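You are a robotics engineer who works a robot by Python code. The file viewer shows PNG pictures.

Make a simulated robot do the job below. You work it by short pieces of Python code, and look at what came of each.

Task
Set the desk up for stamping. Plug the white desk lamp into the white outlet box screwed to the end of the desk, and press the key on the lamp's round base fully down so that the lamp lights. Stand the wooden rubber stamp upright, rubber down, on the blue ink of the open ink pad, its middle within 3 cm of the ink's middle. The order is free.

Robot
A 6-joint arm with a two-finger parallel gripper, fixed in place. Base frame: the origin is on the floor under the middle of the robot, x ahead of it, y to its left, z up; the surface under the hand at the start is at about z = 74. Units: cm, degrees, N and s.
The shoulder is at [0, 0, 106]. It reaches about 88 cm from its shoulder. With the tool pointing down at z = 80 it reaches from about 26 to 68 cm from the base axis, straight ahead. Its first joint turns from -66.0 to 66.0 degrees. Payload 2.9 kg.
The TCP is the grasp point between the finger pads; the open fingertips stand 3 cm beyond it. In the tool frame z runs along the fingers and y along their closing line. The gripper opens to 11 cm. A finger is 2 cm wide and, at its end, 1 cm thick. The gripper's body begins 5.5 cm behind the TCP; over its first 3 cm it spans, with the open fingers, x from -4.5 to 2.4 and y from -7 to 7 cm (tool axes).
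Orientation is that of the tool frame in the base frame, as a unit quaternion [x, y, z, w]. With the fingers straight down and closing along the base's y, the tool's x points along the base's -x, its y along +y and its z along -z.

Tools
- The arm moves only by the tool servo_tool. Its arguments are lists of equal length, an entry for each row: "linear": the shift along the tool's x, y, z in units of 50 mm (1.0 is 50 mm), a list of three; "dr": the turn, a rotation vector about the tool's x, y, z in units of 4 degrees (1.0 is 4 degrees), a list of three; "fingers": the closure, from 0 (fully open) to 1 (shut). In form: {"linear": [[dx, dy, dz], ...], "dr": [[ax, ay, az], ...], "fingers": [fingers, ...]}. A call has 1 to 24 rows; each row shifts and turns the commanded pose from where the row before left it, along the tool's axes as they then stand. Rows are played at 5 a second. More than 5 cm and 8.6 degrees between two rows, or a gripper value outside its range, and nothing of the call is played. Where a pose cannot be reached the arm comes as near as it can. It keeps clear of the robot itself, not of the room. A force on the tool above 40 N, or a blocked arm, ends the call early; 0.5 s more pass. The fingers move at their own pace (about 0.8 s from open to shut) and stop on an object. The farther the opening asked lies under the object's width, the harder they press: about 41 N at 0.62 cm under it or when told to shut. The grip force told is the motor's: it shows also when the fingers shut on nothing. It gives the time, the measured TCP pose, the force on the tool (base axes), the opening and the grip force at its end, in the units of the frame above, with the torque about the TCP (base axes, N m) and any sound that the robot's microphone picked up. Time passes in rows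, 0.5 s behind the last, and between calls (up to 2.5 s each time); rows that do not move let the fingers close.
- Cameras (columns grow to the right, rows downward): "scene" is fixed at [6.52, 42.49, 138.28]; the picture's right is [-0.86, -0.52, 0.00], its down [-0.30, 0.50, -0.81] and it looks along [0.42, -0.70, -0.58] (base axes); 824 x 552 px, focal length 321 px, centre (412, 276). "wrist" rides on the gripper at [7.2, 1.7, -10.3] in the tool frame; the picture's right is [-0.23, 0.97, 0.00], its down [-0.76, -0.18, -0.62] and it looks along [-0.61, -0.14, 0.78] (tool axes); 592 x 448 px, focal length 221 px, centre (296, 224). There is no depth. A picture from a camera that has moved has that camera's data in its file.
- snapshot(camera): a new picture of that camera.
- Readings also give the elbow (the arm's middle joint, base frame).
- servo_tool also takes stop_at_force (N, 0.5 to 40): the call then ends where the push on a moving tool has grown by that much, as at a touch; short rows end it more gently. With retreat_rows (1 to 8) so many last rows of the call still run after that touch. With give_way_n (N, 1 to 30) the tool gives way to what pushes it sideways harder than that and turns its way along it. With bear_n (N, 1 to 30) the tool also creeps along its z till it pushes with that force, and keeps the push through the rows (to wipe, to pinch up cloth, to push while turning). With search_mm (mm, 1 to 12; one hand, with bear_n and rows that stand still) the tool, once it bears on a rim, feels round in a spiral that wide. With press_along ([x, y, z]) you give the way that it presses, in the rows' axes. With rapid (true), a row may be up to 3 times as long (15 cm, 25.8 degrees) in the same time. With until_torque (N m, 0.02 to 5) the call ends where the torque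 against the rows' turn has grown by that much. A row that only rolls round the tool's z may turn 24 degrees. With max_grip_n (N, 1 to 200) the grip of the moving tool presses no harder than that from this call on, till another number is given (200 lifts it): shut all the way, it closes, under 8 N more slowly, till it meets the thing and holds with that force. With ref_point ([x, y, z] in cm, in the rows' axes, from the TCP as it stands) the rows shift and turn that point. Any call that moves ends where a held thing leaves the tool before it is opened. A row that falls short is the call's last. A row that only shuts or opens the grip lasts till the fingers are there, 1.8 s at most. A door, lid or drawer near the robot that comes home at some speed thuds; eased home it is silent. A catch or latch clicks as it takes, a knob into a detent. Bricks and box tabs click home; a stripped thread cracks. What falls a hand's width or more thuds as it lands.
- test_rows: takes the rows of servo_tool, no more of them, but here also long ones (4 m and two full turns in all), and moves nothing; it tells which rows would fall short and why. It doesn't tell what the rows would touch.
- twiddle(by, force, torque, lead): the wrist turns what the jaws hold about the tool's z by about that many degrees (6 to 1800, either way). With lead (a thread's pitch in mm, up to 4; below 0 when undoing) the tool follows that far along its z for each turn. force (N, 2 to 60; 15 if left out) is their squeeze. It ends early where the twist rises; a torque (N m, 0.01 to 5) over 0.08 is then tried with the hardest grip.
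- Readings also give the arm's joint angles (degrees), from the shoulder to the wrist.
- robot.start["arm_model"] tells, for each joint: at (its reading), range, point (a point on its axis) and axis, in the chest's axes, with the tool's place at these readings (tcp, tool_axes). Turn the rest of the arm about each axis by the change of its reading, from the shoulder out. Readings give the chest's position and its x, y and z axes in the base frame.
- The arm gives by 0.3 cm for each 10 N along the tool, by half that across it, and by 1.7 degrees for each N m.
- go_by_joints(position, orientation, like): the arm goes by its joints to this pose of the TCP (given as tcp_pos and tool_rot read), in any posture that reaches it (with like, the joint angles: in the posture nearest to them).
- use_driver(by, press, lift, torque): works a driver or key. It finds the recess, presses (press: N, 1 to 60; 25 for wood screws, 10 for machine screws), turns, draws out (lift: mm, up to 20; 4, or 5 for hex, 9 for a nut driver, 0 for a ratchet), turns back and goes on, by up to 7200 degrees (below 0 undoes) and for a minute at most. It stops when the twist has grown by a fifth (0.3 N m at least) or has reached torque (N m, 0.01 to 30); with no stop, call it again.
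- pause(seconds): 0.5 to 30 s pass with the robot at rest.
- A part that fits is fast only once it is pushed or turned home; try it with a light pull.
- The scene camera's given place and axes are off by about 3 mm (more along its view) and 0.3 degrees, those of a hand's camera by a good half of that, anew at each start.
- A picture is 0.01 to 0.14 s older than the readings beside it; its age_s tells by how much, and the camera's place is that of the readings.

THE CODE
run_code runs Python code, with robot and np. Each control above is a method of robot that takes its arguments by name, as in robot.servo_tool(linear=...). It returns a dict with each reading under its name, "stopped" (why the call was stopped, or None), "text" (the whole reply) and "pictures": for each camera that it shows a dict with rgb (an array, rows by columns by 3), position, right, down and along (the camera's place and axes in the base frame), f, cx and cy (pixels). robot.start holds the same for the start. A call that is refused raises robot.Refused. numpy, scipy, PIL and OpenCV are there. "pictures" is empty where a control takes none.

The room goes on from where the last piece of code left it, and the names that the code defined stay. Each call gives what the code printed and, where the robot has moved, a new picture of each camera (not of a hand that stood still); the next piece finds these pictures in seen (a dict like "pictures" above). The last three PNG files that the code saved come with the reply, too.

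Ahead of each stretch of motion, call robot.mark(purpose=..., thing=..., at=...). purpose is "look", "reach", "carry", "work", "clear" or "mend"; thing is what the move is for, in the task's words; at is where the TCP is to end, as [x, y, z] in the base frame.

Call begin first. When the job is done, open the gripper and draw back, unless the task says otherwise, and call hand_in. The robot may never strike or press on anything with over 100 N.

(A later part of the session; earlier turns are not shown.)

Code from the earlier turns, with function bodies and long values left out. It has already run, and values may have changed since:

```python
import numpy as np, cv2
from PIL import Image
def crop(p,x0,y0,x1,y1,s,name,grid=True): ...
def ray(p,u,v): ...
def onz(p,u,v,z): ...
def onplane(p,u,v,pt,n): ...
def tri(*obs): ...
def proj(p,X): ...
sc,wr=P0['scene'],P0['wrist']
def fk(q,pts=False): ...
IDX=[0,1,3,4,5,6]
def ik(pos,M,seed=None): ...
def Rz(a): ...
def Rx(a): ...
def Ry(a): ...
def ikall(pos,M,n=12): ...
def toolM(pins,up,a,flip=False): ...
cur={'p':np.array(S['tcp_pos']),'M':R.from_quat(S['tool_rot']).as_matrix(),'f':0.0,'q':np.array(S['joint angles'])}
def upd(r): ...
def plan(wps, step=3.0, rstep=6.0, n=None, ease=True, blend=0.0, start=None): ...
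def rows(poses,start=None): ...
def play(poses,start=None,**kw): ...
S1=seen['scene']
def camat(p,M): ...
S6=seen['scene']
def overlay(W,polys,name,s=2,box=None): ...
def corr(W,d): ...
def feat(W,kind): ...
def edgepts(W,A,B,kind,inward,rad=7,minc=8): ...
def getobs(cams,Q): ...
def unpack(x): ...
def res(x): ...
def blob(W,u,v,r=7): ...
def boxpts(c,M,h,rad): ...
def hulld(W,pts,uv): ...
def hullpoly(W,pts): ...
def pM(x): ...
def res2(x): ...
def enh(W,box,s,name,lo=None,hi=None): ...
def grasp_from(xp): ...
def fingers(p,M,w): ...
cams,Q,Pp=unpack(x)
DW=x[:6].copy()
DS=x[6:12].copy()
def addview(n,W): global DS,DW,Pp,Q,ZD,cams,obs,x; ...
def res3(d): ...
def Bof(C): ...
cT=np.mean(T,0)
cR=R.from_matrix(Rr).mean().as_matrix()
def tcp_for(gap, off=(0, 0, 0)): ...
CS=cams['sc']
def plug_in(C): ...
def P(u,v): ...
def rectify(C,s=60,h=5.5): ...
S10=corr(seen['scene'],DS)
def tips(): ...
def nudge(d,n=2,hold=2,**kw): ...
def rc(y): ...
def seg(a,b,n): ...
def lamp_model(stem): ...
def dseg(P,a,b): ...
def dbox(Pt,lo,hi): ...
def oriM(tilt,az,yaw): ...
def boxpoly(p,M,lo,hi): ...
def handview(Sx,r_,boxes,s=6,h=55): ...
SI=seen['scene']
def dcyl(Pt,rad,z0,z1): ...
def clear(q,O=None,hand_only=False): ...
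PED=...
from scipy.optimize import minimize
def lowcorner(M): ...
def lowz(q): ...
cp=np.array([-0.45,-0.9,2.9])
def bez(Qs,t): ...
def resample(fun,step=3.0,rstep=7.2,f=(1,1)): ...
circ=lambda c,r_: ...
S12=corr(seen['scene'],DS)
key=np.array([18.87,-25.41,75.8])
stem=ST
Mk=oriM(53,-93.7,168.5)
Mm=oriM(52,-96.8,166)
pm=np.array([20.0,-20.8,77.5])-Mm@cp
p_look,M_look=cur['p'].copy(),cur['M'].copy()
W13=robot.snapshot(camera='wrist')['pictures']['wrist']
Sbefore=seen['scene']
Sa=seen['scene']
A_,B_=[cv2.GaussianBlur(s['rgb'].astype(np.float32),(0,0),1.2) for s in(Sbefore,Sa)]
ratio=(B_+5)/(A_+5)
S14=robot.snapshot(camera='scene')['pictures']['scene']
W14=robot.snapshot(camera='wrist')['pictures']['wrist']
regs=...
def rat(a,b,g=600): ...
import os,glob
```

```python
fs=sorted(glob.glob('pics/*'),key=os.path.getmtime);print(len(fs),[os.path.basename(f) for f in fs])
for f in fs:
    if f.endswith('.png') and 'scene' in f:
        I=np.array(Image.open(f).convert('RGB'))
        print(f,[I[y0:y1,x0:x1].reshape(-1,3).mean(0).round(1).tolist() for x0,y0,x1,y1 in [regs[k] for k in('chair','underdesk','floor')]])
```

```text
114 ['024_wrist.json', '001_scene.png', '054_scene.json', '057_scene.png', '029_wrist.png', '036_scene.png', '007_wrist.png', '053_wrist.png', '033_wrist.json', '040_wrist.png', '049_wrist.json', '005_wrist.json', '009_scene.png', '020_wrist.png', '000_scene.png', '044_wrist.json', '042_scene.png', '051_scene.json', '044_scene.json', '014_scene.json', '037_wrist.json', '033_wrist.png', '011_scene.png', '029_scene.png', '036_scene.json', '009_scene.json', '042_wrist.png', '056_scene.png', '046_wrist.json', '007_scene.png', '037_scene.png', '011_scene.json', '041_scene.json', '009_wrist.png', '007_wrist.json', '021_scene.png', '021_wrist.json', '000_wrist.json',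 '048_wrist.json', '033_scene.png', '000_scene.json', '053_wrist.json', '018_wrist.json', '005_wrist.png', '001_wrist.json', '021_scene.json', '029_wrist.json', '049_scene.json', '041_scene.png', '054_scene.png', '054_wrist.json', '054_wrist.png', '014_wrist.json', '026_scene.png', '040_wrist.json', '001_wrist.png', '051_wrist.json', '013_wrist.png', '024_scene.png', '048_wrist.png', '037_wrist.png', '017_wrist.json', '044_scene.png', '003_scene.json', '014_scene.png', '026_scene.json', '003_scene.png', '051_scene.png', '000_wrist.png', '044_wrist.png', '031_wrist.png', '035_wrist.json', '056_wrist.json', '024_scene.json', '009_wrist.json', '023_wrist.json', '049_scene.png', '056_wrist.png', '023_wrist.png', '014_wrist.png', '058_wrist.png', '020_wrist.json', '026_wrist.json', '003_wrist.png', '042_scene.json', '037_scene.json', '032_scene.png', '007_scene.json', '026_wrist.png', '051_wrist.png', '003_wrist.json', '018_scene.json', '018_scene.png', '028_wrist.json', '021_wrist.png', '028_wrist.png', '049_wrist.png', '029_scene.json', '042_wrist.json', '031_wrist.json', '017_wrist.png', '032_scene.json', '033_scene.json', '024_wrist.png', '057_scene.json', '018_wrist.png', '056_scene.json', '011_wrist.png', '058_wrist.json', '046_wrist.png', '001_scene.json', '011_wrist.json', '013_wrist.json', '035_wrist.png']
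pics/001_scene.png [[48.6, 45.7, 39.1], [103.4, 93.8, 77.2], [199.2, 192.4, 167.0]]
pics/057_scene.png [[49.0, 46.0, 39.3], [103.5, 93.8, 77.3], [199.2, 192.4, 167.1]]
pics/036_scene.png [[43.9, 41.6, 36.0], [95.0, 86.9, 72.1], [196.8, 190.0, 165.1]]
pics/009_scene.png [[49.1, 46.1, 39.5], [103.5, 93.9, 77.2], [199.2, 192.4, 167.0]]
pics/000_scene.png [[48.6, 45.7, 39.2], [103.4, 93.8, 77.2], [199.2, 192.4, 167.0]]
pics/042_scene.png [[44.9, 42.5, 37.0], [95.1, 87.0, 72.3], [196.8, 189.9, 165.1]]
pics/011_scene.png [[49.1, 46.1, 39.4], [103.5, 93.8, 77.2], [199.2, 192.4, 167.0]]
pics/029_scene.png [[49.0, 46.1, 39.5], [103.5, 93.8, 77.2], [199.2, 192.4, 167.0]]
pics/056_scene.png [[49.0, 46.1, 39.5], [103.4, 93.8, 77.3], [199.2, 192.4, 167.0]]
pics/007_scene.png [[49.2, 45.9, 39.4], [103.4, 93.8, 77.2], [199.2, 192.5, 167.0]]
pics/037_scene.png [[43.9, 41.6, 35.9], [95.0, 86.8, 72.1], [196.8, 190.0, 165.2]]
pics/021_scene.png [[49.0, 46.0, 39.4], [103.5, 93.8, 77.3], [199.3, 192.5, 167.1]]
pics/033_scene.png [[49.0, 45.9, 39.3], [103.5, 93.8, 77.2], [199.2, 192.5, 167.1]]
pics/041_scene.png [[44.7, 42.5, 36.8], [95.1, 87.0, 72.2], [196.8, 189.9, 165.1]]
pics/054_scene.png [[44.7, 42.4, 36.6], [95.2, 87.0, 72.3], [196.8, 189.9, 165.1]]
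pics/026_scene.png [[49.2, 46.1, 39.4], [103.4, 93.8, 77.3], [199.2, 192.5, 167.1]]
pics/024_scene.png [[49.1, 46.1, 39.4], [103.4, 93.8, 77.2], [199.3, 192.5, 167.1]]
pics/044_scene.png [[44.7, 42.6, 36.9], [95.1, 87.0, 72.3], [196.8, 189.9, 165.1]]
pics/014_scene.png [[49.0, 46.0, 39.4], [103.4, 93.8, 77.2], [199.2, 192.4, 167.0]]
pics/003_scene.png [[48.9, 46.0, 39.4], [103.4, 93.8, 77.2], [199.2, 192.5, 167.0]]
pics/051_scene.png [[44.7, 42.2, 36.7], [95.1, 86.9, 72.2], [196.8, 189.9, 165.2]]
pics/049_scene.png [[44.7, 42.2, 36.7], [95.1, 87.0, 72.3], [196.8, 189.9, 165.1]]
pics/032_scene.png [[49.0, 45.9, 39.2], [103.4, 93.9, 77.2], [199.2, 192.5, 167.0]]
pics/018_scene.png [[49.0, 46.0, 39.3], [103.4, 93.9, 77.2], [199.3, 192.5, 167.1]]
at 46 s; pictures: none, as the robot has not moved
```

```python
ld=lambda n,c='scene':np.array(Image.open('pics/%03d_%s.png'%(n,c)).convert('RGB')).astype(np.float32)
IA=np.median([ld(n) for n in(1,3,18,21,24,26)],0);IB=np.median([ld(n) for n in(49,51,54)],0)
IC=np.mean([ld(56),ld(57)]+[robot.snapshot(camera='scene')['pictures']['scene']['rgb'].astype(np.float32) for i in range(3)],0)
def dif(a,b,box,s,g=10):
    x0,y0,x1,y1=box;return cv2.resize(np.clip(128+g*(b-a)[y0:y1,x0:x1],0,255).astype(np.uint8),None,fx=s,fy=s,interpolation=cv2.INTER_NEAREST)
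bx_=(440,100,600,210)
Image.fromarray(np.vstack([np.hstack([dif(IA,IB,bx_,5),dif(IA,IC,bx_,5)]),np.hstack([dif(IB,IC,bx_,5),cv2.resize(IC[100:210,440:600].astype(np.uint8),None,fx=5,fy=5)])])).save('a.png')
Image.fromarray(np.vstack([np.hstack([ld(33,'wrist'),ld(37,'wrist')]),np.hstack([ld(54,'wrist'),ld(56,'wrist')])]).__mul__(2.2).clip(0,255).astype(np.uint8)).save('b.png')
Image.fromarray(dif(cv2.GaussianBlur(IA,(0,0),1.5),cv2.GaussianBlur(IC,(0,0),1.5),(0,0,824,552),2,25)).save('c.png')
```

```text
at 46 s; pictures: a.png, b.png, c.png
```

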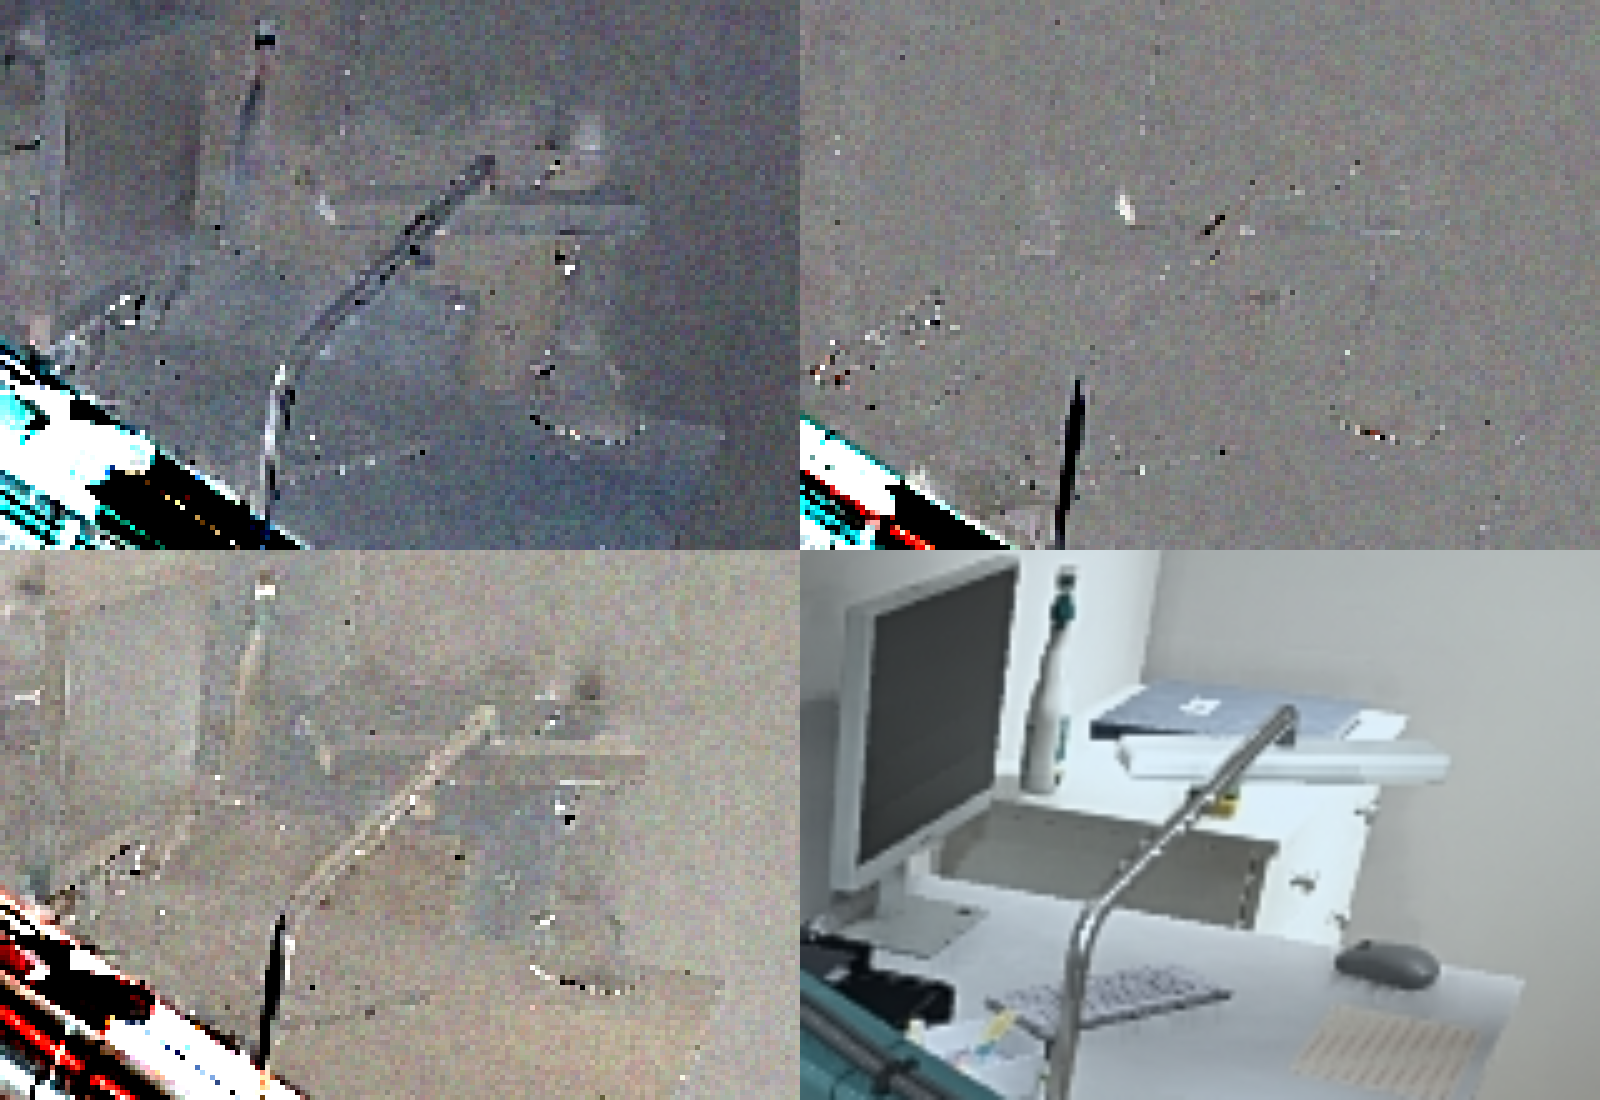

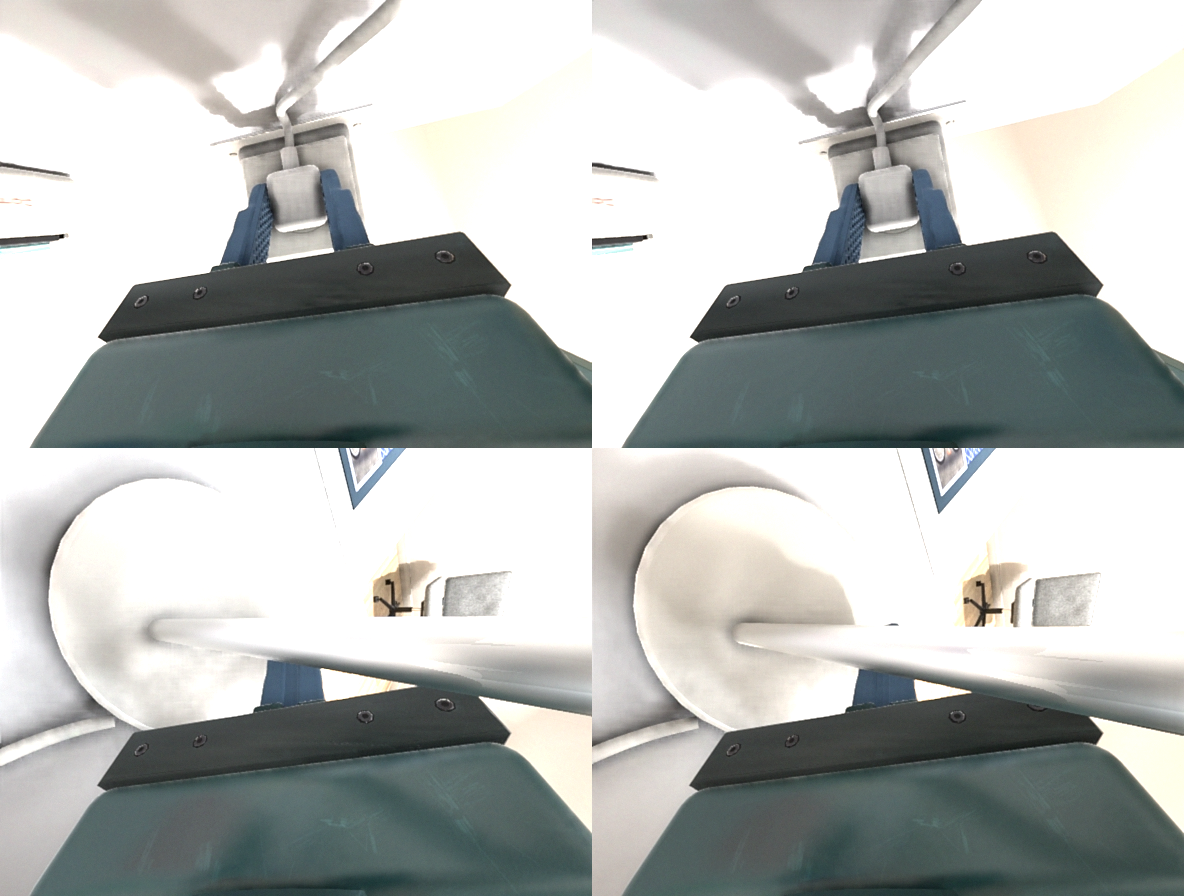

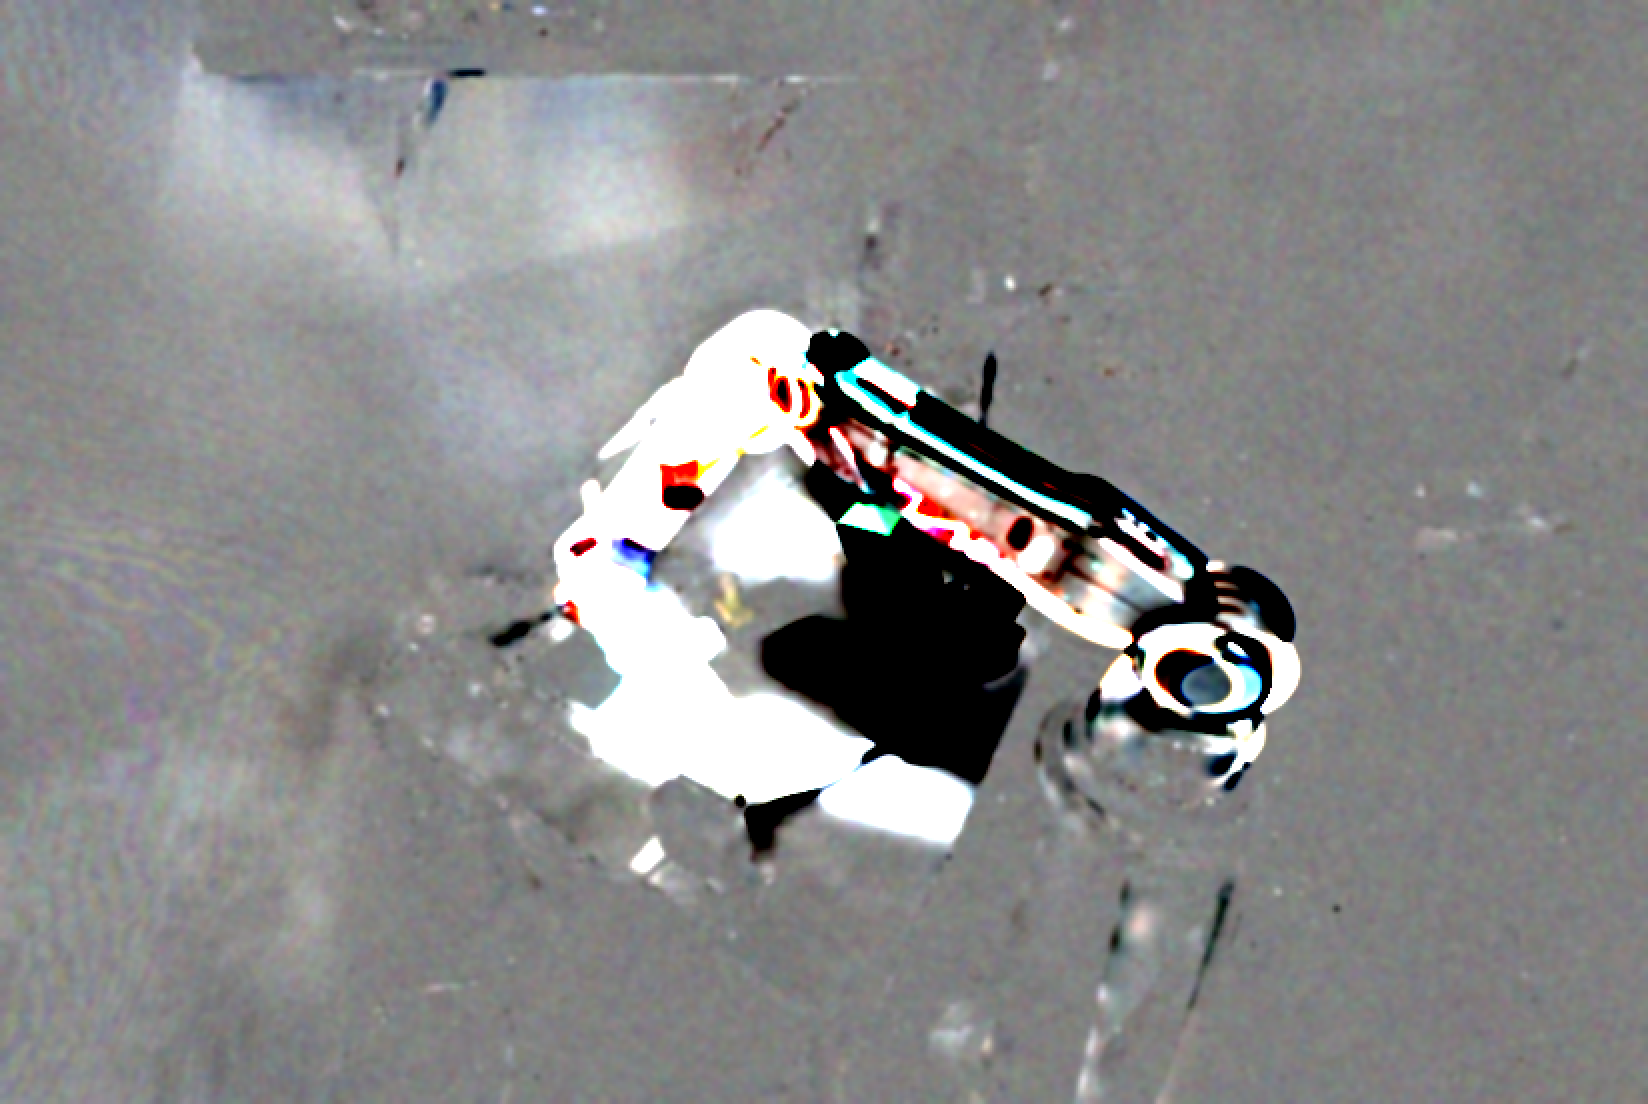

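```python
heads=[]
o,d=ray(CS,537,143)
for yy in (-25,-33): heads.append(o+d*(yy-o[1])/d[1])
print(heads)
q_l,_=ik(p_look,M_look,[-14,55,0,145,42,4,-142])
def cam2(p,M):
    B=M@cR;return dict(position=p+M@cT,right=B[:,0],down=B[:,1],along=B[:,2],f=221.3,cx=295.5,cy=223.5)
for qq in ([-14,35,0,135,55,-5,-142],[-14,30,0,135,60,-10,-140],[-14,30,0,140,60,0,-150],[-16,25,0,138,60,0,-150],[-16,25,0,138,65,5,-150],[-16,28,0,135,68,5,-155],[-18,22,0,135,65,10,-160],[-18,25,0,132,68,10,-165]):
    p,M=fk(qq);c=cam2(p,M);cl=clear(np.array(qq,float))
    print(qq,p.round(1),c['position'].round(1),proj(c,heads).round().tolist(),'elev',[round(np.degrees(np.arcsin((h-c['position'])[2]/np.linalg.norm(h-c['position'])))) for h in heads],round(min(cl.values()),1))
```

```text
[array([ 18.93, -25.  , 122.66]), array([ 20.44, -33.  , 120.82])]
[-14, 35, 0, 135, 55, -5, -142] [ 39.1 -12.3  95.6] [ 39.6  -6.5 107.3] [[-1186.0, 330.0], [29106.0, -6626.0]] elev [29, 22] 10.7
[-14, 30, 0, 135, 60, -10, -140] [ 41.3 -12.8 101.2] [ 39.4  -6.4 112.4] [[-2160.0, 447.0], [2806.0, -386.0]] elev [20, 14] 11.2
[-14, 30, 0, 140, 60, 0, -150] [ 35.  -14.6  99.1] [ 37.1  -7.4 109.8] [[3093.0, 56.0], [1174.0, 8.0]] elev [27, 20] 7.4
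[-16, 25, 0, 138, 60, 0, -150] [ 37.1 -12.9 102.3] [ 37.7  -6.  113.3] [[2310.0, 96.0], [1088.0, 35.0]] elev [19, 13] 9.3
[-16, 25, 0, 138, 65, 5, -150] [ 35.2 -14.5 103.7] [ 36.8  -6.9 114.2] [[1283.0, 84.0], [827.0, 43.0]] elev [18, 12] 8.2
[-16, 28, 0, 135, 68, 5, -155] [ 36.6 -14.7 103.9] [ 38.6  -6.3 113.7] [[1018.0, 179.0], [738.0, 113.0]] elev [18, 12] 8.6
[-18, 22, 0, 135, 65, 10, -160] [ 35.8 -13.  105.5] [ 38.   -5.3 115.8] [[919.0, 190.0], [714.0, 118.0]] elev [14, 9] 9.6
[-18, 25, 0, 132, 68, 10, -165] [ 37.1 -13.1 105.7] [ 39.8  -4.7 115.3] [[798.0, 233.0], [652.0, 162.0]] elev [14, 9] 10.2
at 46 s; pictures: none, as the robot has not moved
```

```python
def cost(y):
    q=np.zeros(7);q[IDX]=y;p,M=fk(q);c=cam2(p,M);J=np.sum(((y-q_l[IDX])/30)**2)
    for h in heads:
        v=Bof(c).T@(h-c['position']);v/=np.linalg.norm(v)
        t=np.array([(490-296)/221,(150-224)/221,1]);t/=np.linalg.norm(t)
        J+=max(0,np.degrees(np.arccos(v@t))-7)**2*.1
        J+=max(0,22-np.degrees(np.arcsin((h-c['position'])[2]/np.linalg.norm(h-c['position']))))**2*.2
    J+=max(0,9-min(clear(q).values()))**2+max(0,8-min(clear(q,PED,True).values()))**2+max(0,86-min(lowz(q)))**2
    return J
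bnd=[(-50,20),(-20,100),(10,143),(-74,74),(-100,100),(-165,165)]
sol=minimize(cost,[-25,35,138,65,30,-150],bounds=bnd);q_v=np.zeros(7);q_v[IDX]=sol.x;p,M=fk(q_v);c=cam2(p,M)
print(sol.fun,q_v.round(),p,M[:,2],c['position'],proj(c,heads))
back=plan([(pm,Mm,1),(p_look,M_look,1)],step=1.5,blend=1)
q=cur['q']
for t in np.linspace(0,1,9):
    q=q_l+(q_v-q_l)*t;cl=clear(q);print(fk(q)[0].round(1),min(cl,key=cl.get),round(min(cl.values()),1),round(min(clear(q,PED,True).values()),1))
```

```text
2.670039984909922 [ -40.   60.    0.  143.   74.   28. -150.] [25.99 -7.83 95.23] [ 0.14 -0.99 -0.04] [31.83  3.57 97.69] [[547.41 150.59]
 [486.03 130.73]]
[ 21.6 -12.6  82.2] fing 4.3 8.0
[ 22.1 -12.7  83.6] fing 3.9 8.2
[ 22.7 -12.6  85.1] fing 3.8 8.5
[ 23.3 -12.3  86.7] fing 4.0 8.7
[ 24.  -11.8  88.3] fing 4.6 8.8
[ 24.6 -11.1  90. ] fing 5.4 9.0
[ 25.2 -10.2  91.8] fing 6.3 9.2
[25.6 -9.1 93.5] fing 7.5 9.2
[26.  -7.8 95.2] fing 9.0 9.3
at 46 s; pictures: none, as the robot has not moved
```

```python
wps=[(pm,Mm,1),(p_look+[-.2,-1,-.3],M_look,1)]+[(*fk(q_l+(q_v-q_l)*t),f) for t,f in [(.25,1),(.5,.7),(.75,.3),(1,0)]]
ps=plan(wps,step=1.7,rstep=6,blend=1.2);q=cur['q'];mins=[]
for p,M,f in ps:
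    q,e=ik(p,M,q);mins.append((round(min(clear(q).values()),1),round(e,2)))
print(len(ps),mins);t=robot.test_rows(**rows(ps))['text'];print(t)
assert min(m[0] for m in mins)>1.4 and 'every row' in t
robot.mark(purpose='clear',thing='white desk lamp',at=ps[-1][0].tolist())
r=play(ps)
W15=robot.snapshot(camera='wrist')['pictures']['wrist']
crop(W15,420,50,592,230,6,'a.png')
```

```text
18 [(1.9, np.float64(0.0)), (1.9, np.float64(0.0)), (2.0, np.float64(0.0)), (2.0, np.float64(0.0)), (2.2, np.float64(0.0)), (2.5, np.float64(0.0)), (2.9, np.float64(0.0)), (3.4, np.float64(0.0)), (3.6, np.float64(0.0)), (3.8, np.float64(0.0)), (4.2, np.float64(0.0)), (4.8, np.float64(0.0)), (5.4, np.float64(0.0)), (6.1, np.float64(0.0)), (7.0, np.float64(0.0)), (7.9, np.float64(0.0)), (8.6, np.float64(0.0)), (9.0, np.float64(0.0))]
every row is in reach
time: 49.5 | tcp_pos: [26.13, -7.9, 95.25] | tool_rot: [0.718, 0.039, 0.064, 0.692] | force: [-0.5, -0.2, 0.2] | ft_torque: [-0.03, 0.01, 0.02] | width: 11.0 | grip_force: 0.1 | joint angles: [-40.4, 60.2, 0.0, 143.1, 74.1, 28.2, -149.9] | joints allow a turn about the tool's z of: [320.0, -20.0] | stopped: None
at 50 s; pictures: scene, wrist, a.png
```

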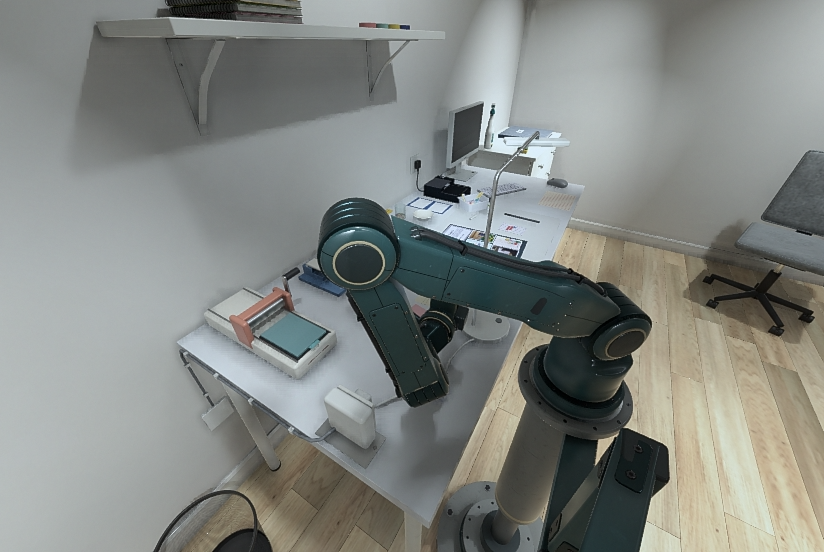

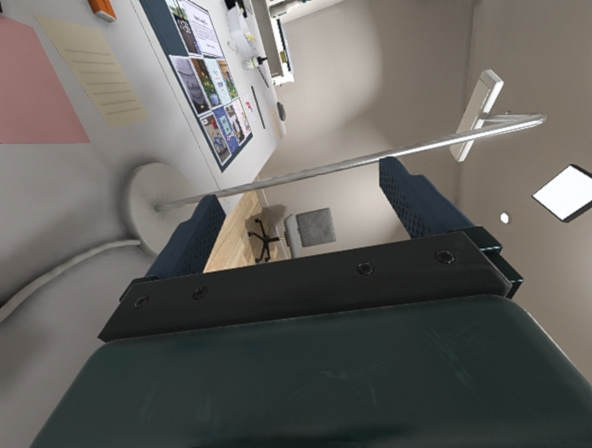

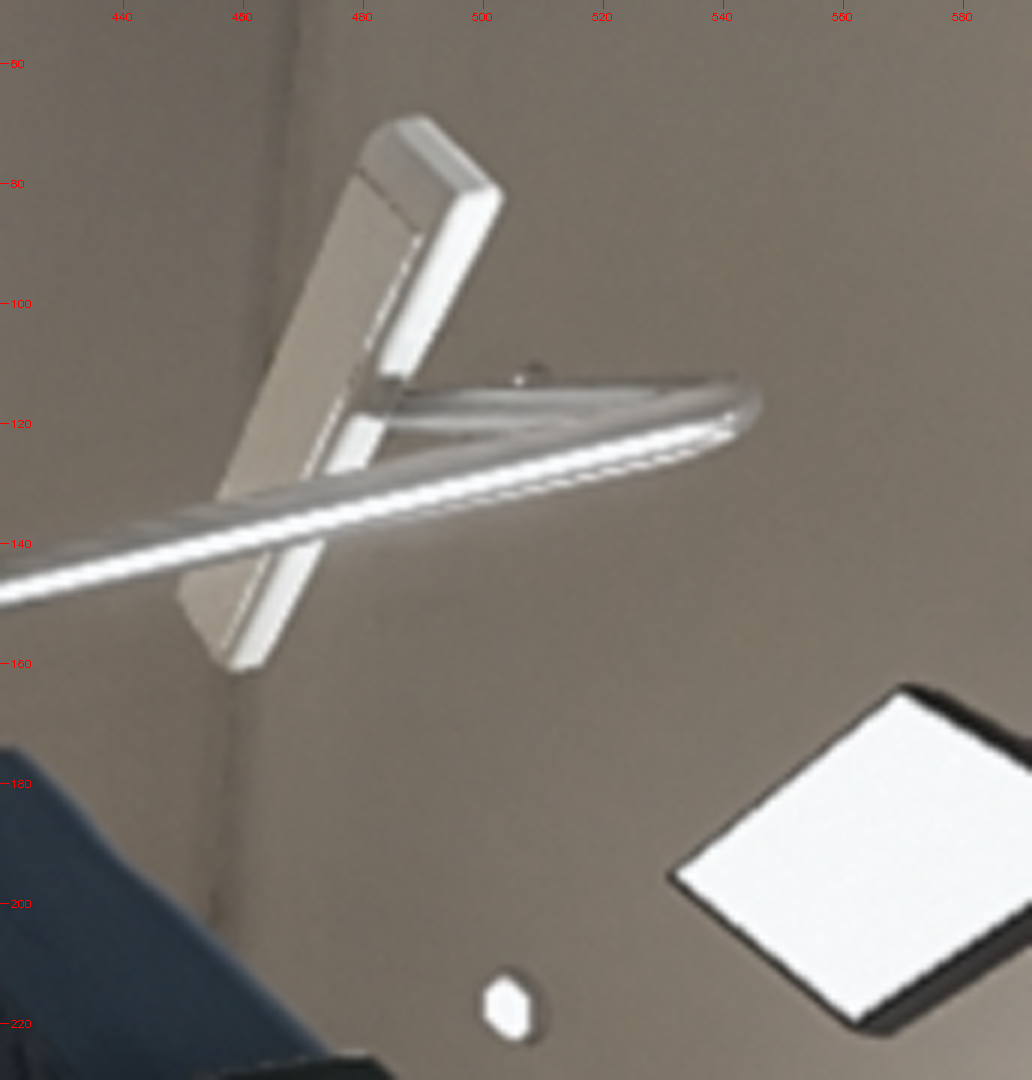

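```python
a=np.mean([ld(32),ld(33)],0);b=np.mean([ld(36),ld(37),ld(41),ld(42)],0)
def rat2(a,b,g=1500,s=1.2):
    A_,B_=[cv2.GaussianBlur(s_,(0,0),s) for s_ in(a,b)]
    return np.clip(128+((B_+5)/(A_+5)-1)*g,0,255).astype(np.uint8)
Image.fromarray(rat2(a,b)).resize((1648,1104)).save('a.png')
Image.fromarray(rat2(np.mean([ld(56),ld(57)],0),ld(54))).resize((1648,1104)).save('b.png')
I=W15['rgb'];print('diffuser',I[100:112,472:477].reshape(-1,3).mean(0),'housing',I[76:80,484:487].reshape(-1,3).mean(0),'ceiling',I[70:90,520:540].reshape(-1,3).mean(0))
C15=corr(W15,DW);print(tri((CS,537,132),(C15,508,112)))
```

```text
diffuser [152.88 143.83 131.35] housing [138.25 132.67 125.25] ceiling [120.25 111.34 100.17]
(array([ 21.79, -33.42, 123.24]), array([0.85, 0.85]))
at 50 s; pictures: a.png, b.png
```

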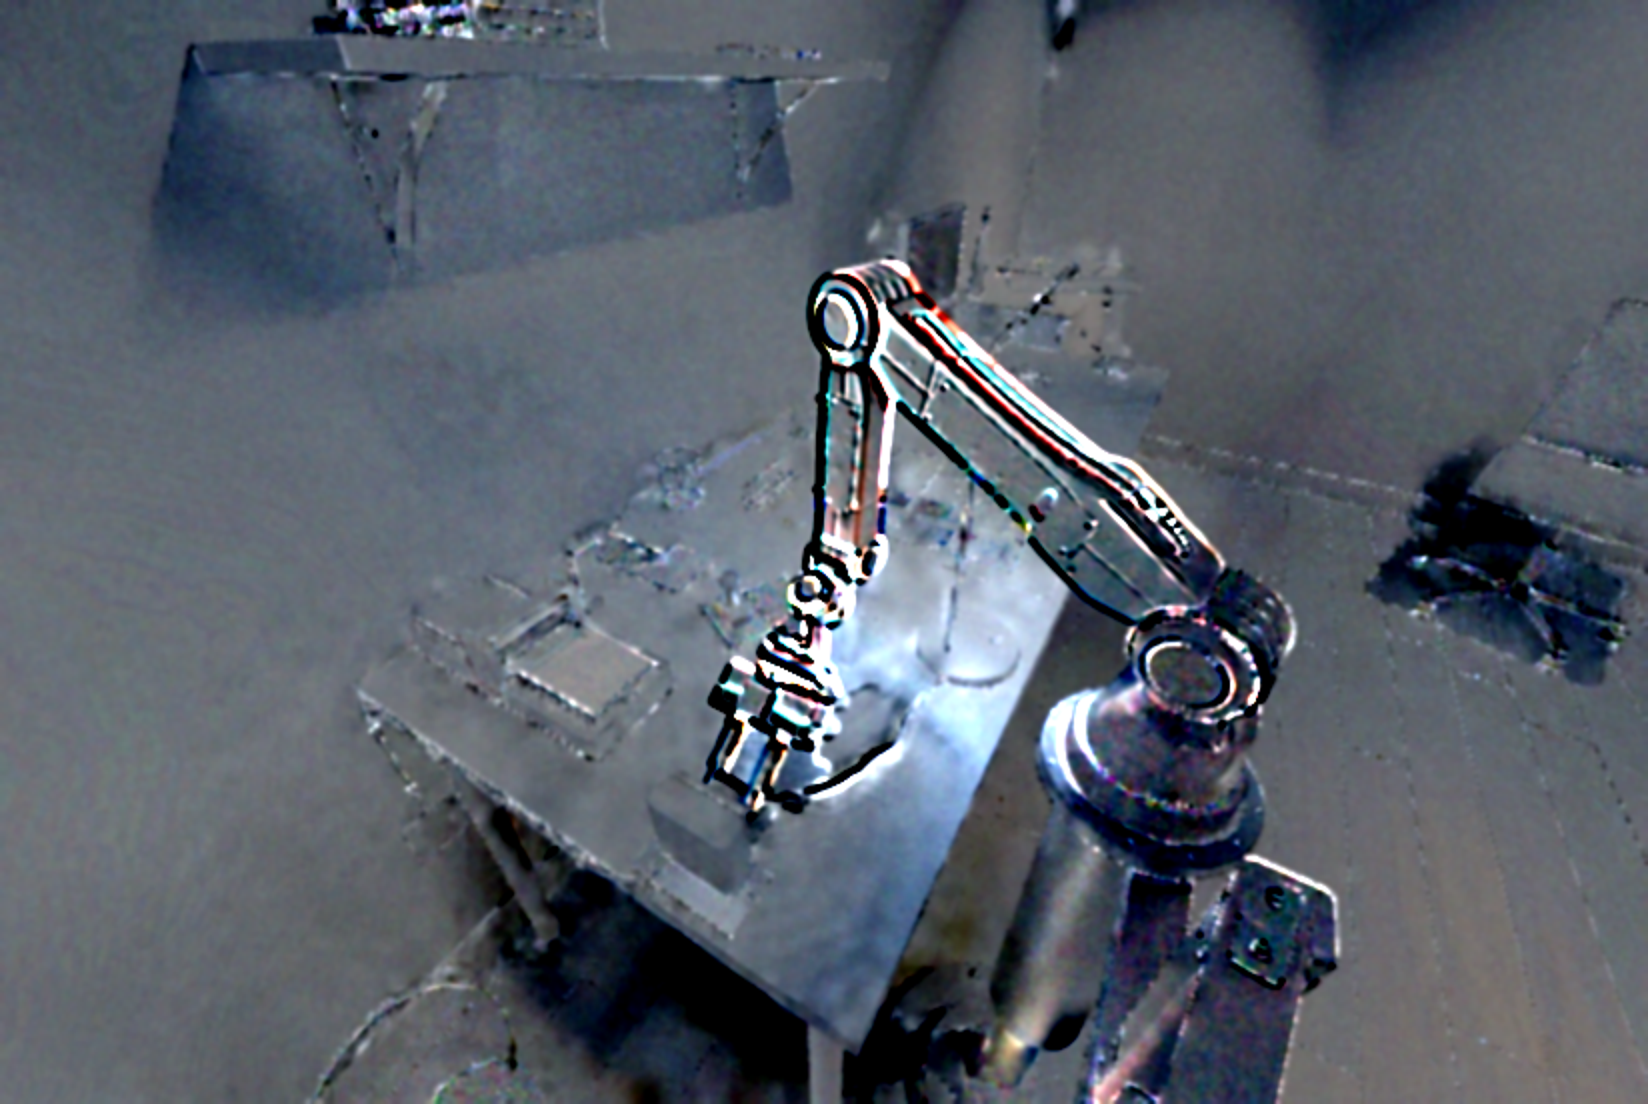

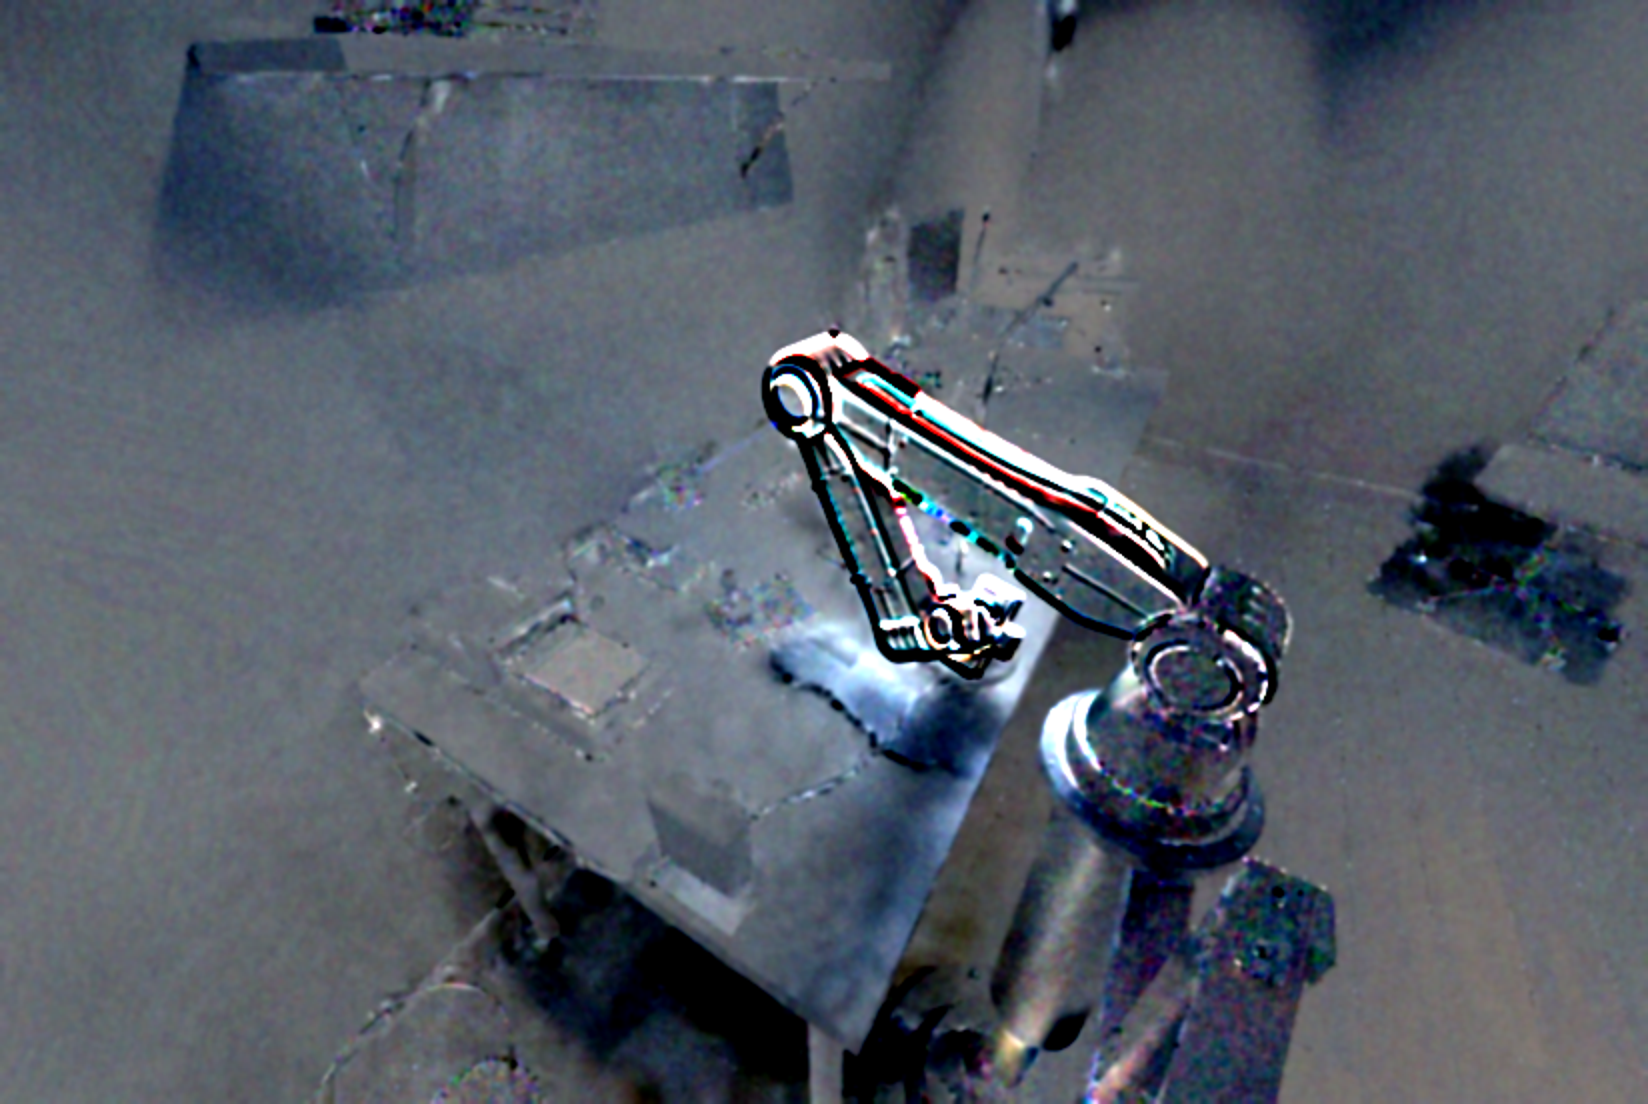

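```python
ph2=key+[0,-0.1,0.9]-Mk@cp
wps=[(*fk(q_l+(q_v-q_l)*t),f) for t,f in [(.75,.5),(.5,1),(.25,1)]]+[(p_look+[-.2,-1,-.3],M_look,1),(pm,Mm,1),(ph2,Mk,1)]
ps=plan(wps,step=1.4,rstep=6,blend=1.2);q=cur['q'];mins=[]
for p,M,f in ps:
    q,e=ik(p,M,q);mins.append(round(min(clear(q).values()),1))
print(len(ps),mins);t=robot.test_rows(**rows(ps))['text'];print(t)
assert min(mins)>1.4 and 'every row' in t
robot.mark(purpose='mend',thing="key on the lamp's round base",at=ph2.tolist())
r=play(ps)
C16=corr(robot.snapshot(camera='wrist')['pictures']['wrist'],DW)
print(cur['p']+cur['M']@cp, C16['position']+Bof(C16)@cR.T@(cp-cT),proj(C16,stem))
```

```text
21 [8.6, 8.1, 7.2, 6.5, 5.9, 5.2, 4.7, 4.2, 3.9, 3.7, 3.6, 3.3, 2.9, 2.5, 2.2, 2.0, 2.1, 2.0, 2.0, 2.0, 1.9]
every row is in reach
time: 54.2 | tcp_pos: [19.28, -23.66, 78.94] | tool_rot: [0.892, -0.092, 0.017, 0.442] | force: [0.4, -0.2, -0.1] | ft_torque: [0.0, 0.03, 0.04] | width: 0.0 | grip_force: 29.5 | joint angles: [7.1, 70.2, 0.0, 146.3, 59.7, -23.5, -143.2] | joints allow a turn about the tool's z of: [310.0, -30.0] | stopped: None
[ 18.85 -25.36  76.42] [ 18.87 -25.62  76.51] [161.52 181.21]
at 54 s; pictures: scene, wrist
```

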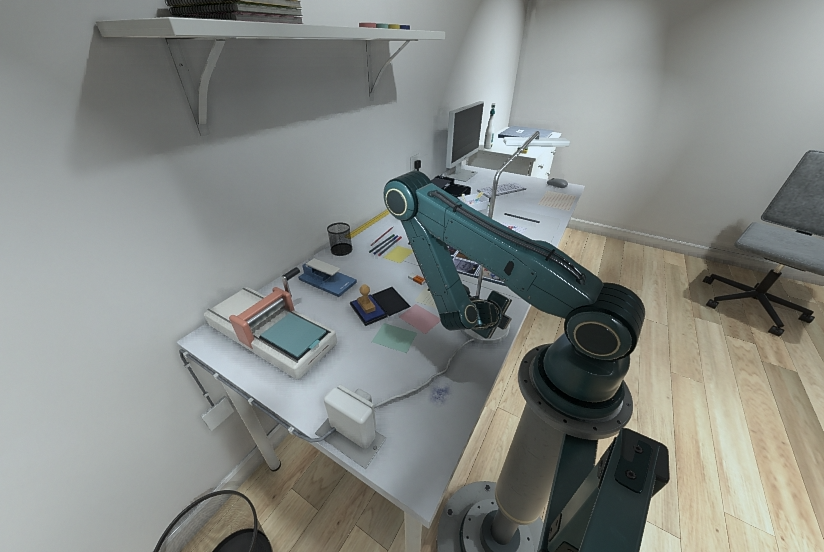

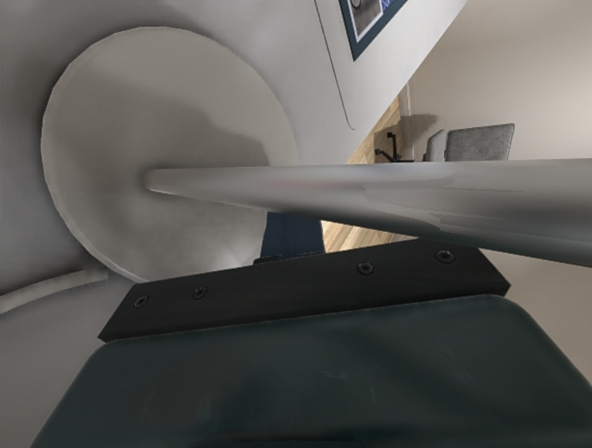

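```python
Sb2=seen['scene'];p,M=cur['p'].copy(),cur['M'].copy()
robot.mark(purpose='work',thing="key on the lamp's round base",at=(p+[0,0,-0.9]).tolist())
dn=plan([(p+[0,0,-1.8],M,1)],step=0.17,ease=False)
up=[(dn[-1][0]+[0,0,0.42*i],M,1) for i in(1,2,3)]
r=play(dn+up,stop_at_force=10,retreat_rows=3)
Sa2=robot.snapshot(camera='scene')['pictures']['scene']
for s in (Sb2,Sa2): print([s['rgb'][y0:y1,x0:x1].reshape(-1,3).mean(0).round(1).tolist() for x0,y0,x1,y1 in [regs[k] for k in('chair','underdesk','floor')]])
Image.fromarray(rat2(Sb2['rgb'].astype(np.float32),Sa2['rgb'].astype(np.float32))).save('a.png')
```

```text
time: 57.3 | tcp_pos: [19.18, -23.64, 79.55] | tool_rot: [0.892, -0.09, 0.016, 0.443] | force: [-0.3, -0.4, 0.6] | ft_torque: [0.04, 0.02, 0.01] | width: 0.0 | grip_force: 28.3 | joint angles: [6.9, 69.2, 0.0, 146.9, 59.7, -23.1, -143.5] | joints allow a turn about the tool's z of: [310.0, -20.0] | a touch in row 8; it went on from row 12 | heard: click | stopped: None
[[49.2, 46.0, 39.5], [103.5, 93.9, 77.2], [199.2, 192.4, 167.0]]
[[44.5, 42.3, 36.6], [95.1, 86.9, 72.2], [196.8, 189.9, 165.1]]
at 57 s; pictures: scene, wrist, a.png
```

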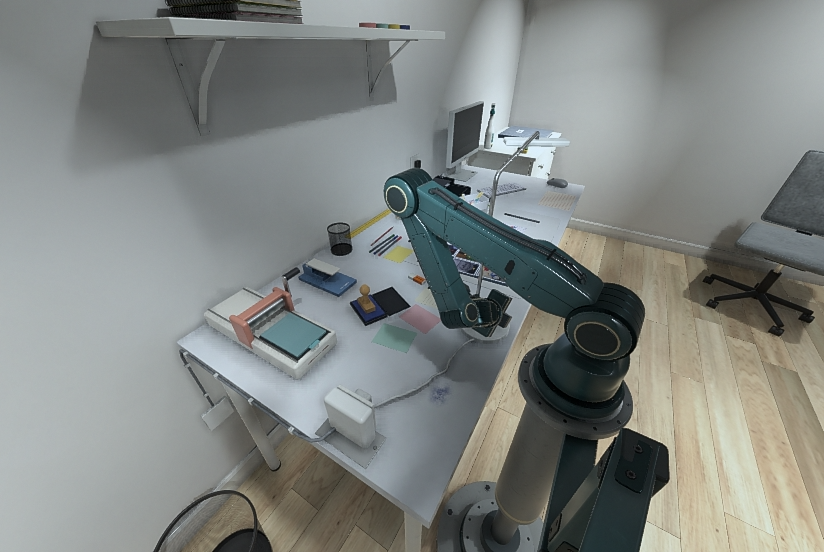

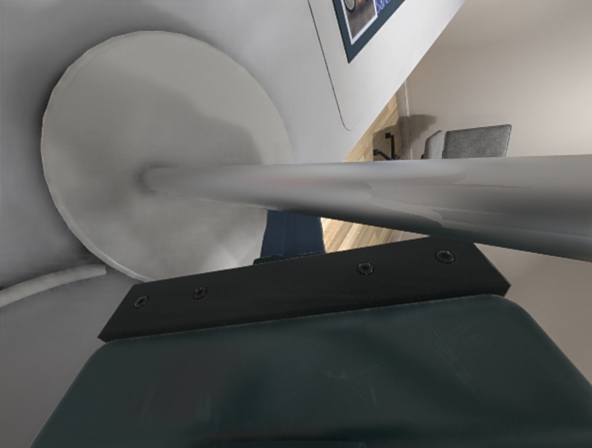

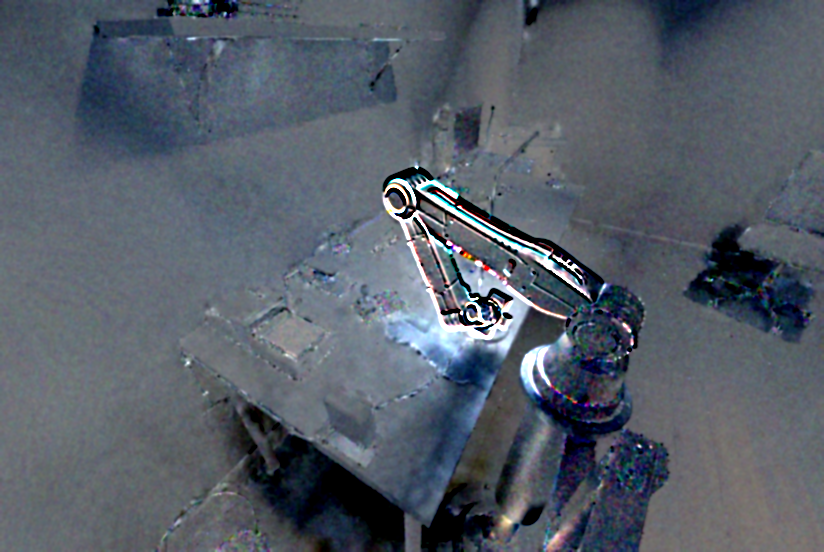

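```python
wps=[(pm,Mm,1),(p_look+[-.2,-1,-.3],M_look,1)]+[(*fk(q_l+(q_v-q_l)*t),f) for t,f in [(.25,1),(.5,.7),(.75,.3),(1,0)]]
ps=plan(wps,step=1.7,rstep=6,blend=1.2);q=cur['q'];mins=[]
for p,M,f in ps:
    q,e=ik(p,M,q);mins.append(round(min(clear(q).values()),1))
t=robot.test_rows(**rows(ps))['text'];print(mins,t)
assert min(mins)>1.4 and 'every row' in t
robot.mark(purpose='clear',thing='white desk lamp',at=ps[-1][0].tolist())
r=play(ps)
W17=robot.snapshot(camera='wrist')['pictures']['wrist'];SF=robot.snapshot(camera='scene')['pictures']['scene']
Image.fromarray(np.hstack([overlay(w,[],None,4,(420,50,592,230)) for w in(W15,W17)])).save('a.png')
Image.fromarray(np.hstack([overlay(s,[],None,3,(280,240,530,480)) for s in(sc,SF)])).save('b.png')
Image.fromarray(np.hstack([overlay(s,[],None,10,(335,375,395,425)) for s in(S12,SF)])).save('c.png')
kn=tri((cams['6'],135,140),(corr(SF,DS),365.7,290.3));print('knob',kn,'ink middle',Q['ink'].mean(0))
print([SF['rgb'][y0:y1,x0:x1].reshape(-1,3).mean(0).round(1).tolist() for x0,y0,x1,y1 in [regs[k] for k in('chair','underdesk','floor')]])
```

```text
[2.1, 2.1, 2.0, 2.1, 2.2, 2.5, 2.9, 3.4, 3.6, 3.8, 4.2, 4.8, 5.4, 6.2, 7.0, 8.0, 8.6, 9.0] every row is in reach
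time: 61.2 | tcp_pos: [26.04, -7.78, 95.34] | tool_rot: [0.718, 0.035, 0.064, 0.692] | force: [-0.1, 0.6, -0.6] | ft_torque: [0.01, 0.01, -0.01] | width: 11.03 | grip_force: 0.1 | joint angles: [-40.3, 60.0, 0.0, 142.8, 74.4, 28.6, -150.2] | joints allow a turn about the tool's z of: [320.0, -20.0] | stopped: None
knob (array([ 53.81, -11.06,  81.69]), array([0.22, 0.22])) ink middle [ 53.56 -11.07  75.32]
[[44.7, 42.3, 36.7], [95.1, 86.9, 72.2], [196.8, 189.9, 165.1]]
at 61 s; pictures: scene, wrist, a.png, b.png, c.png
```

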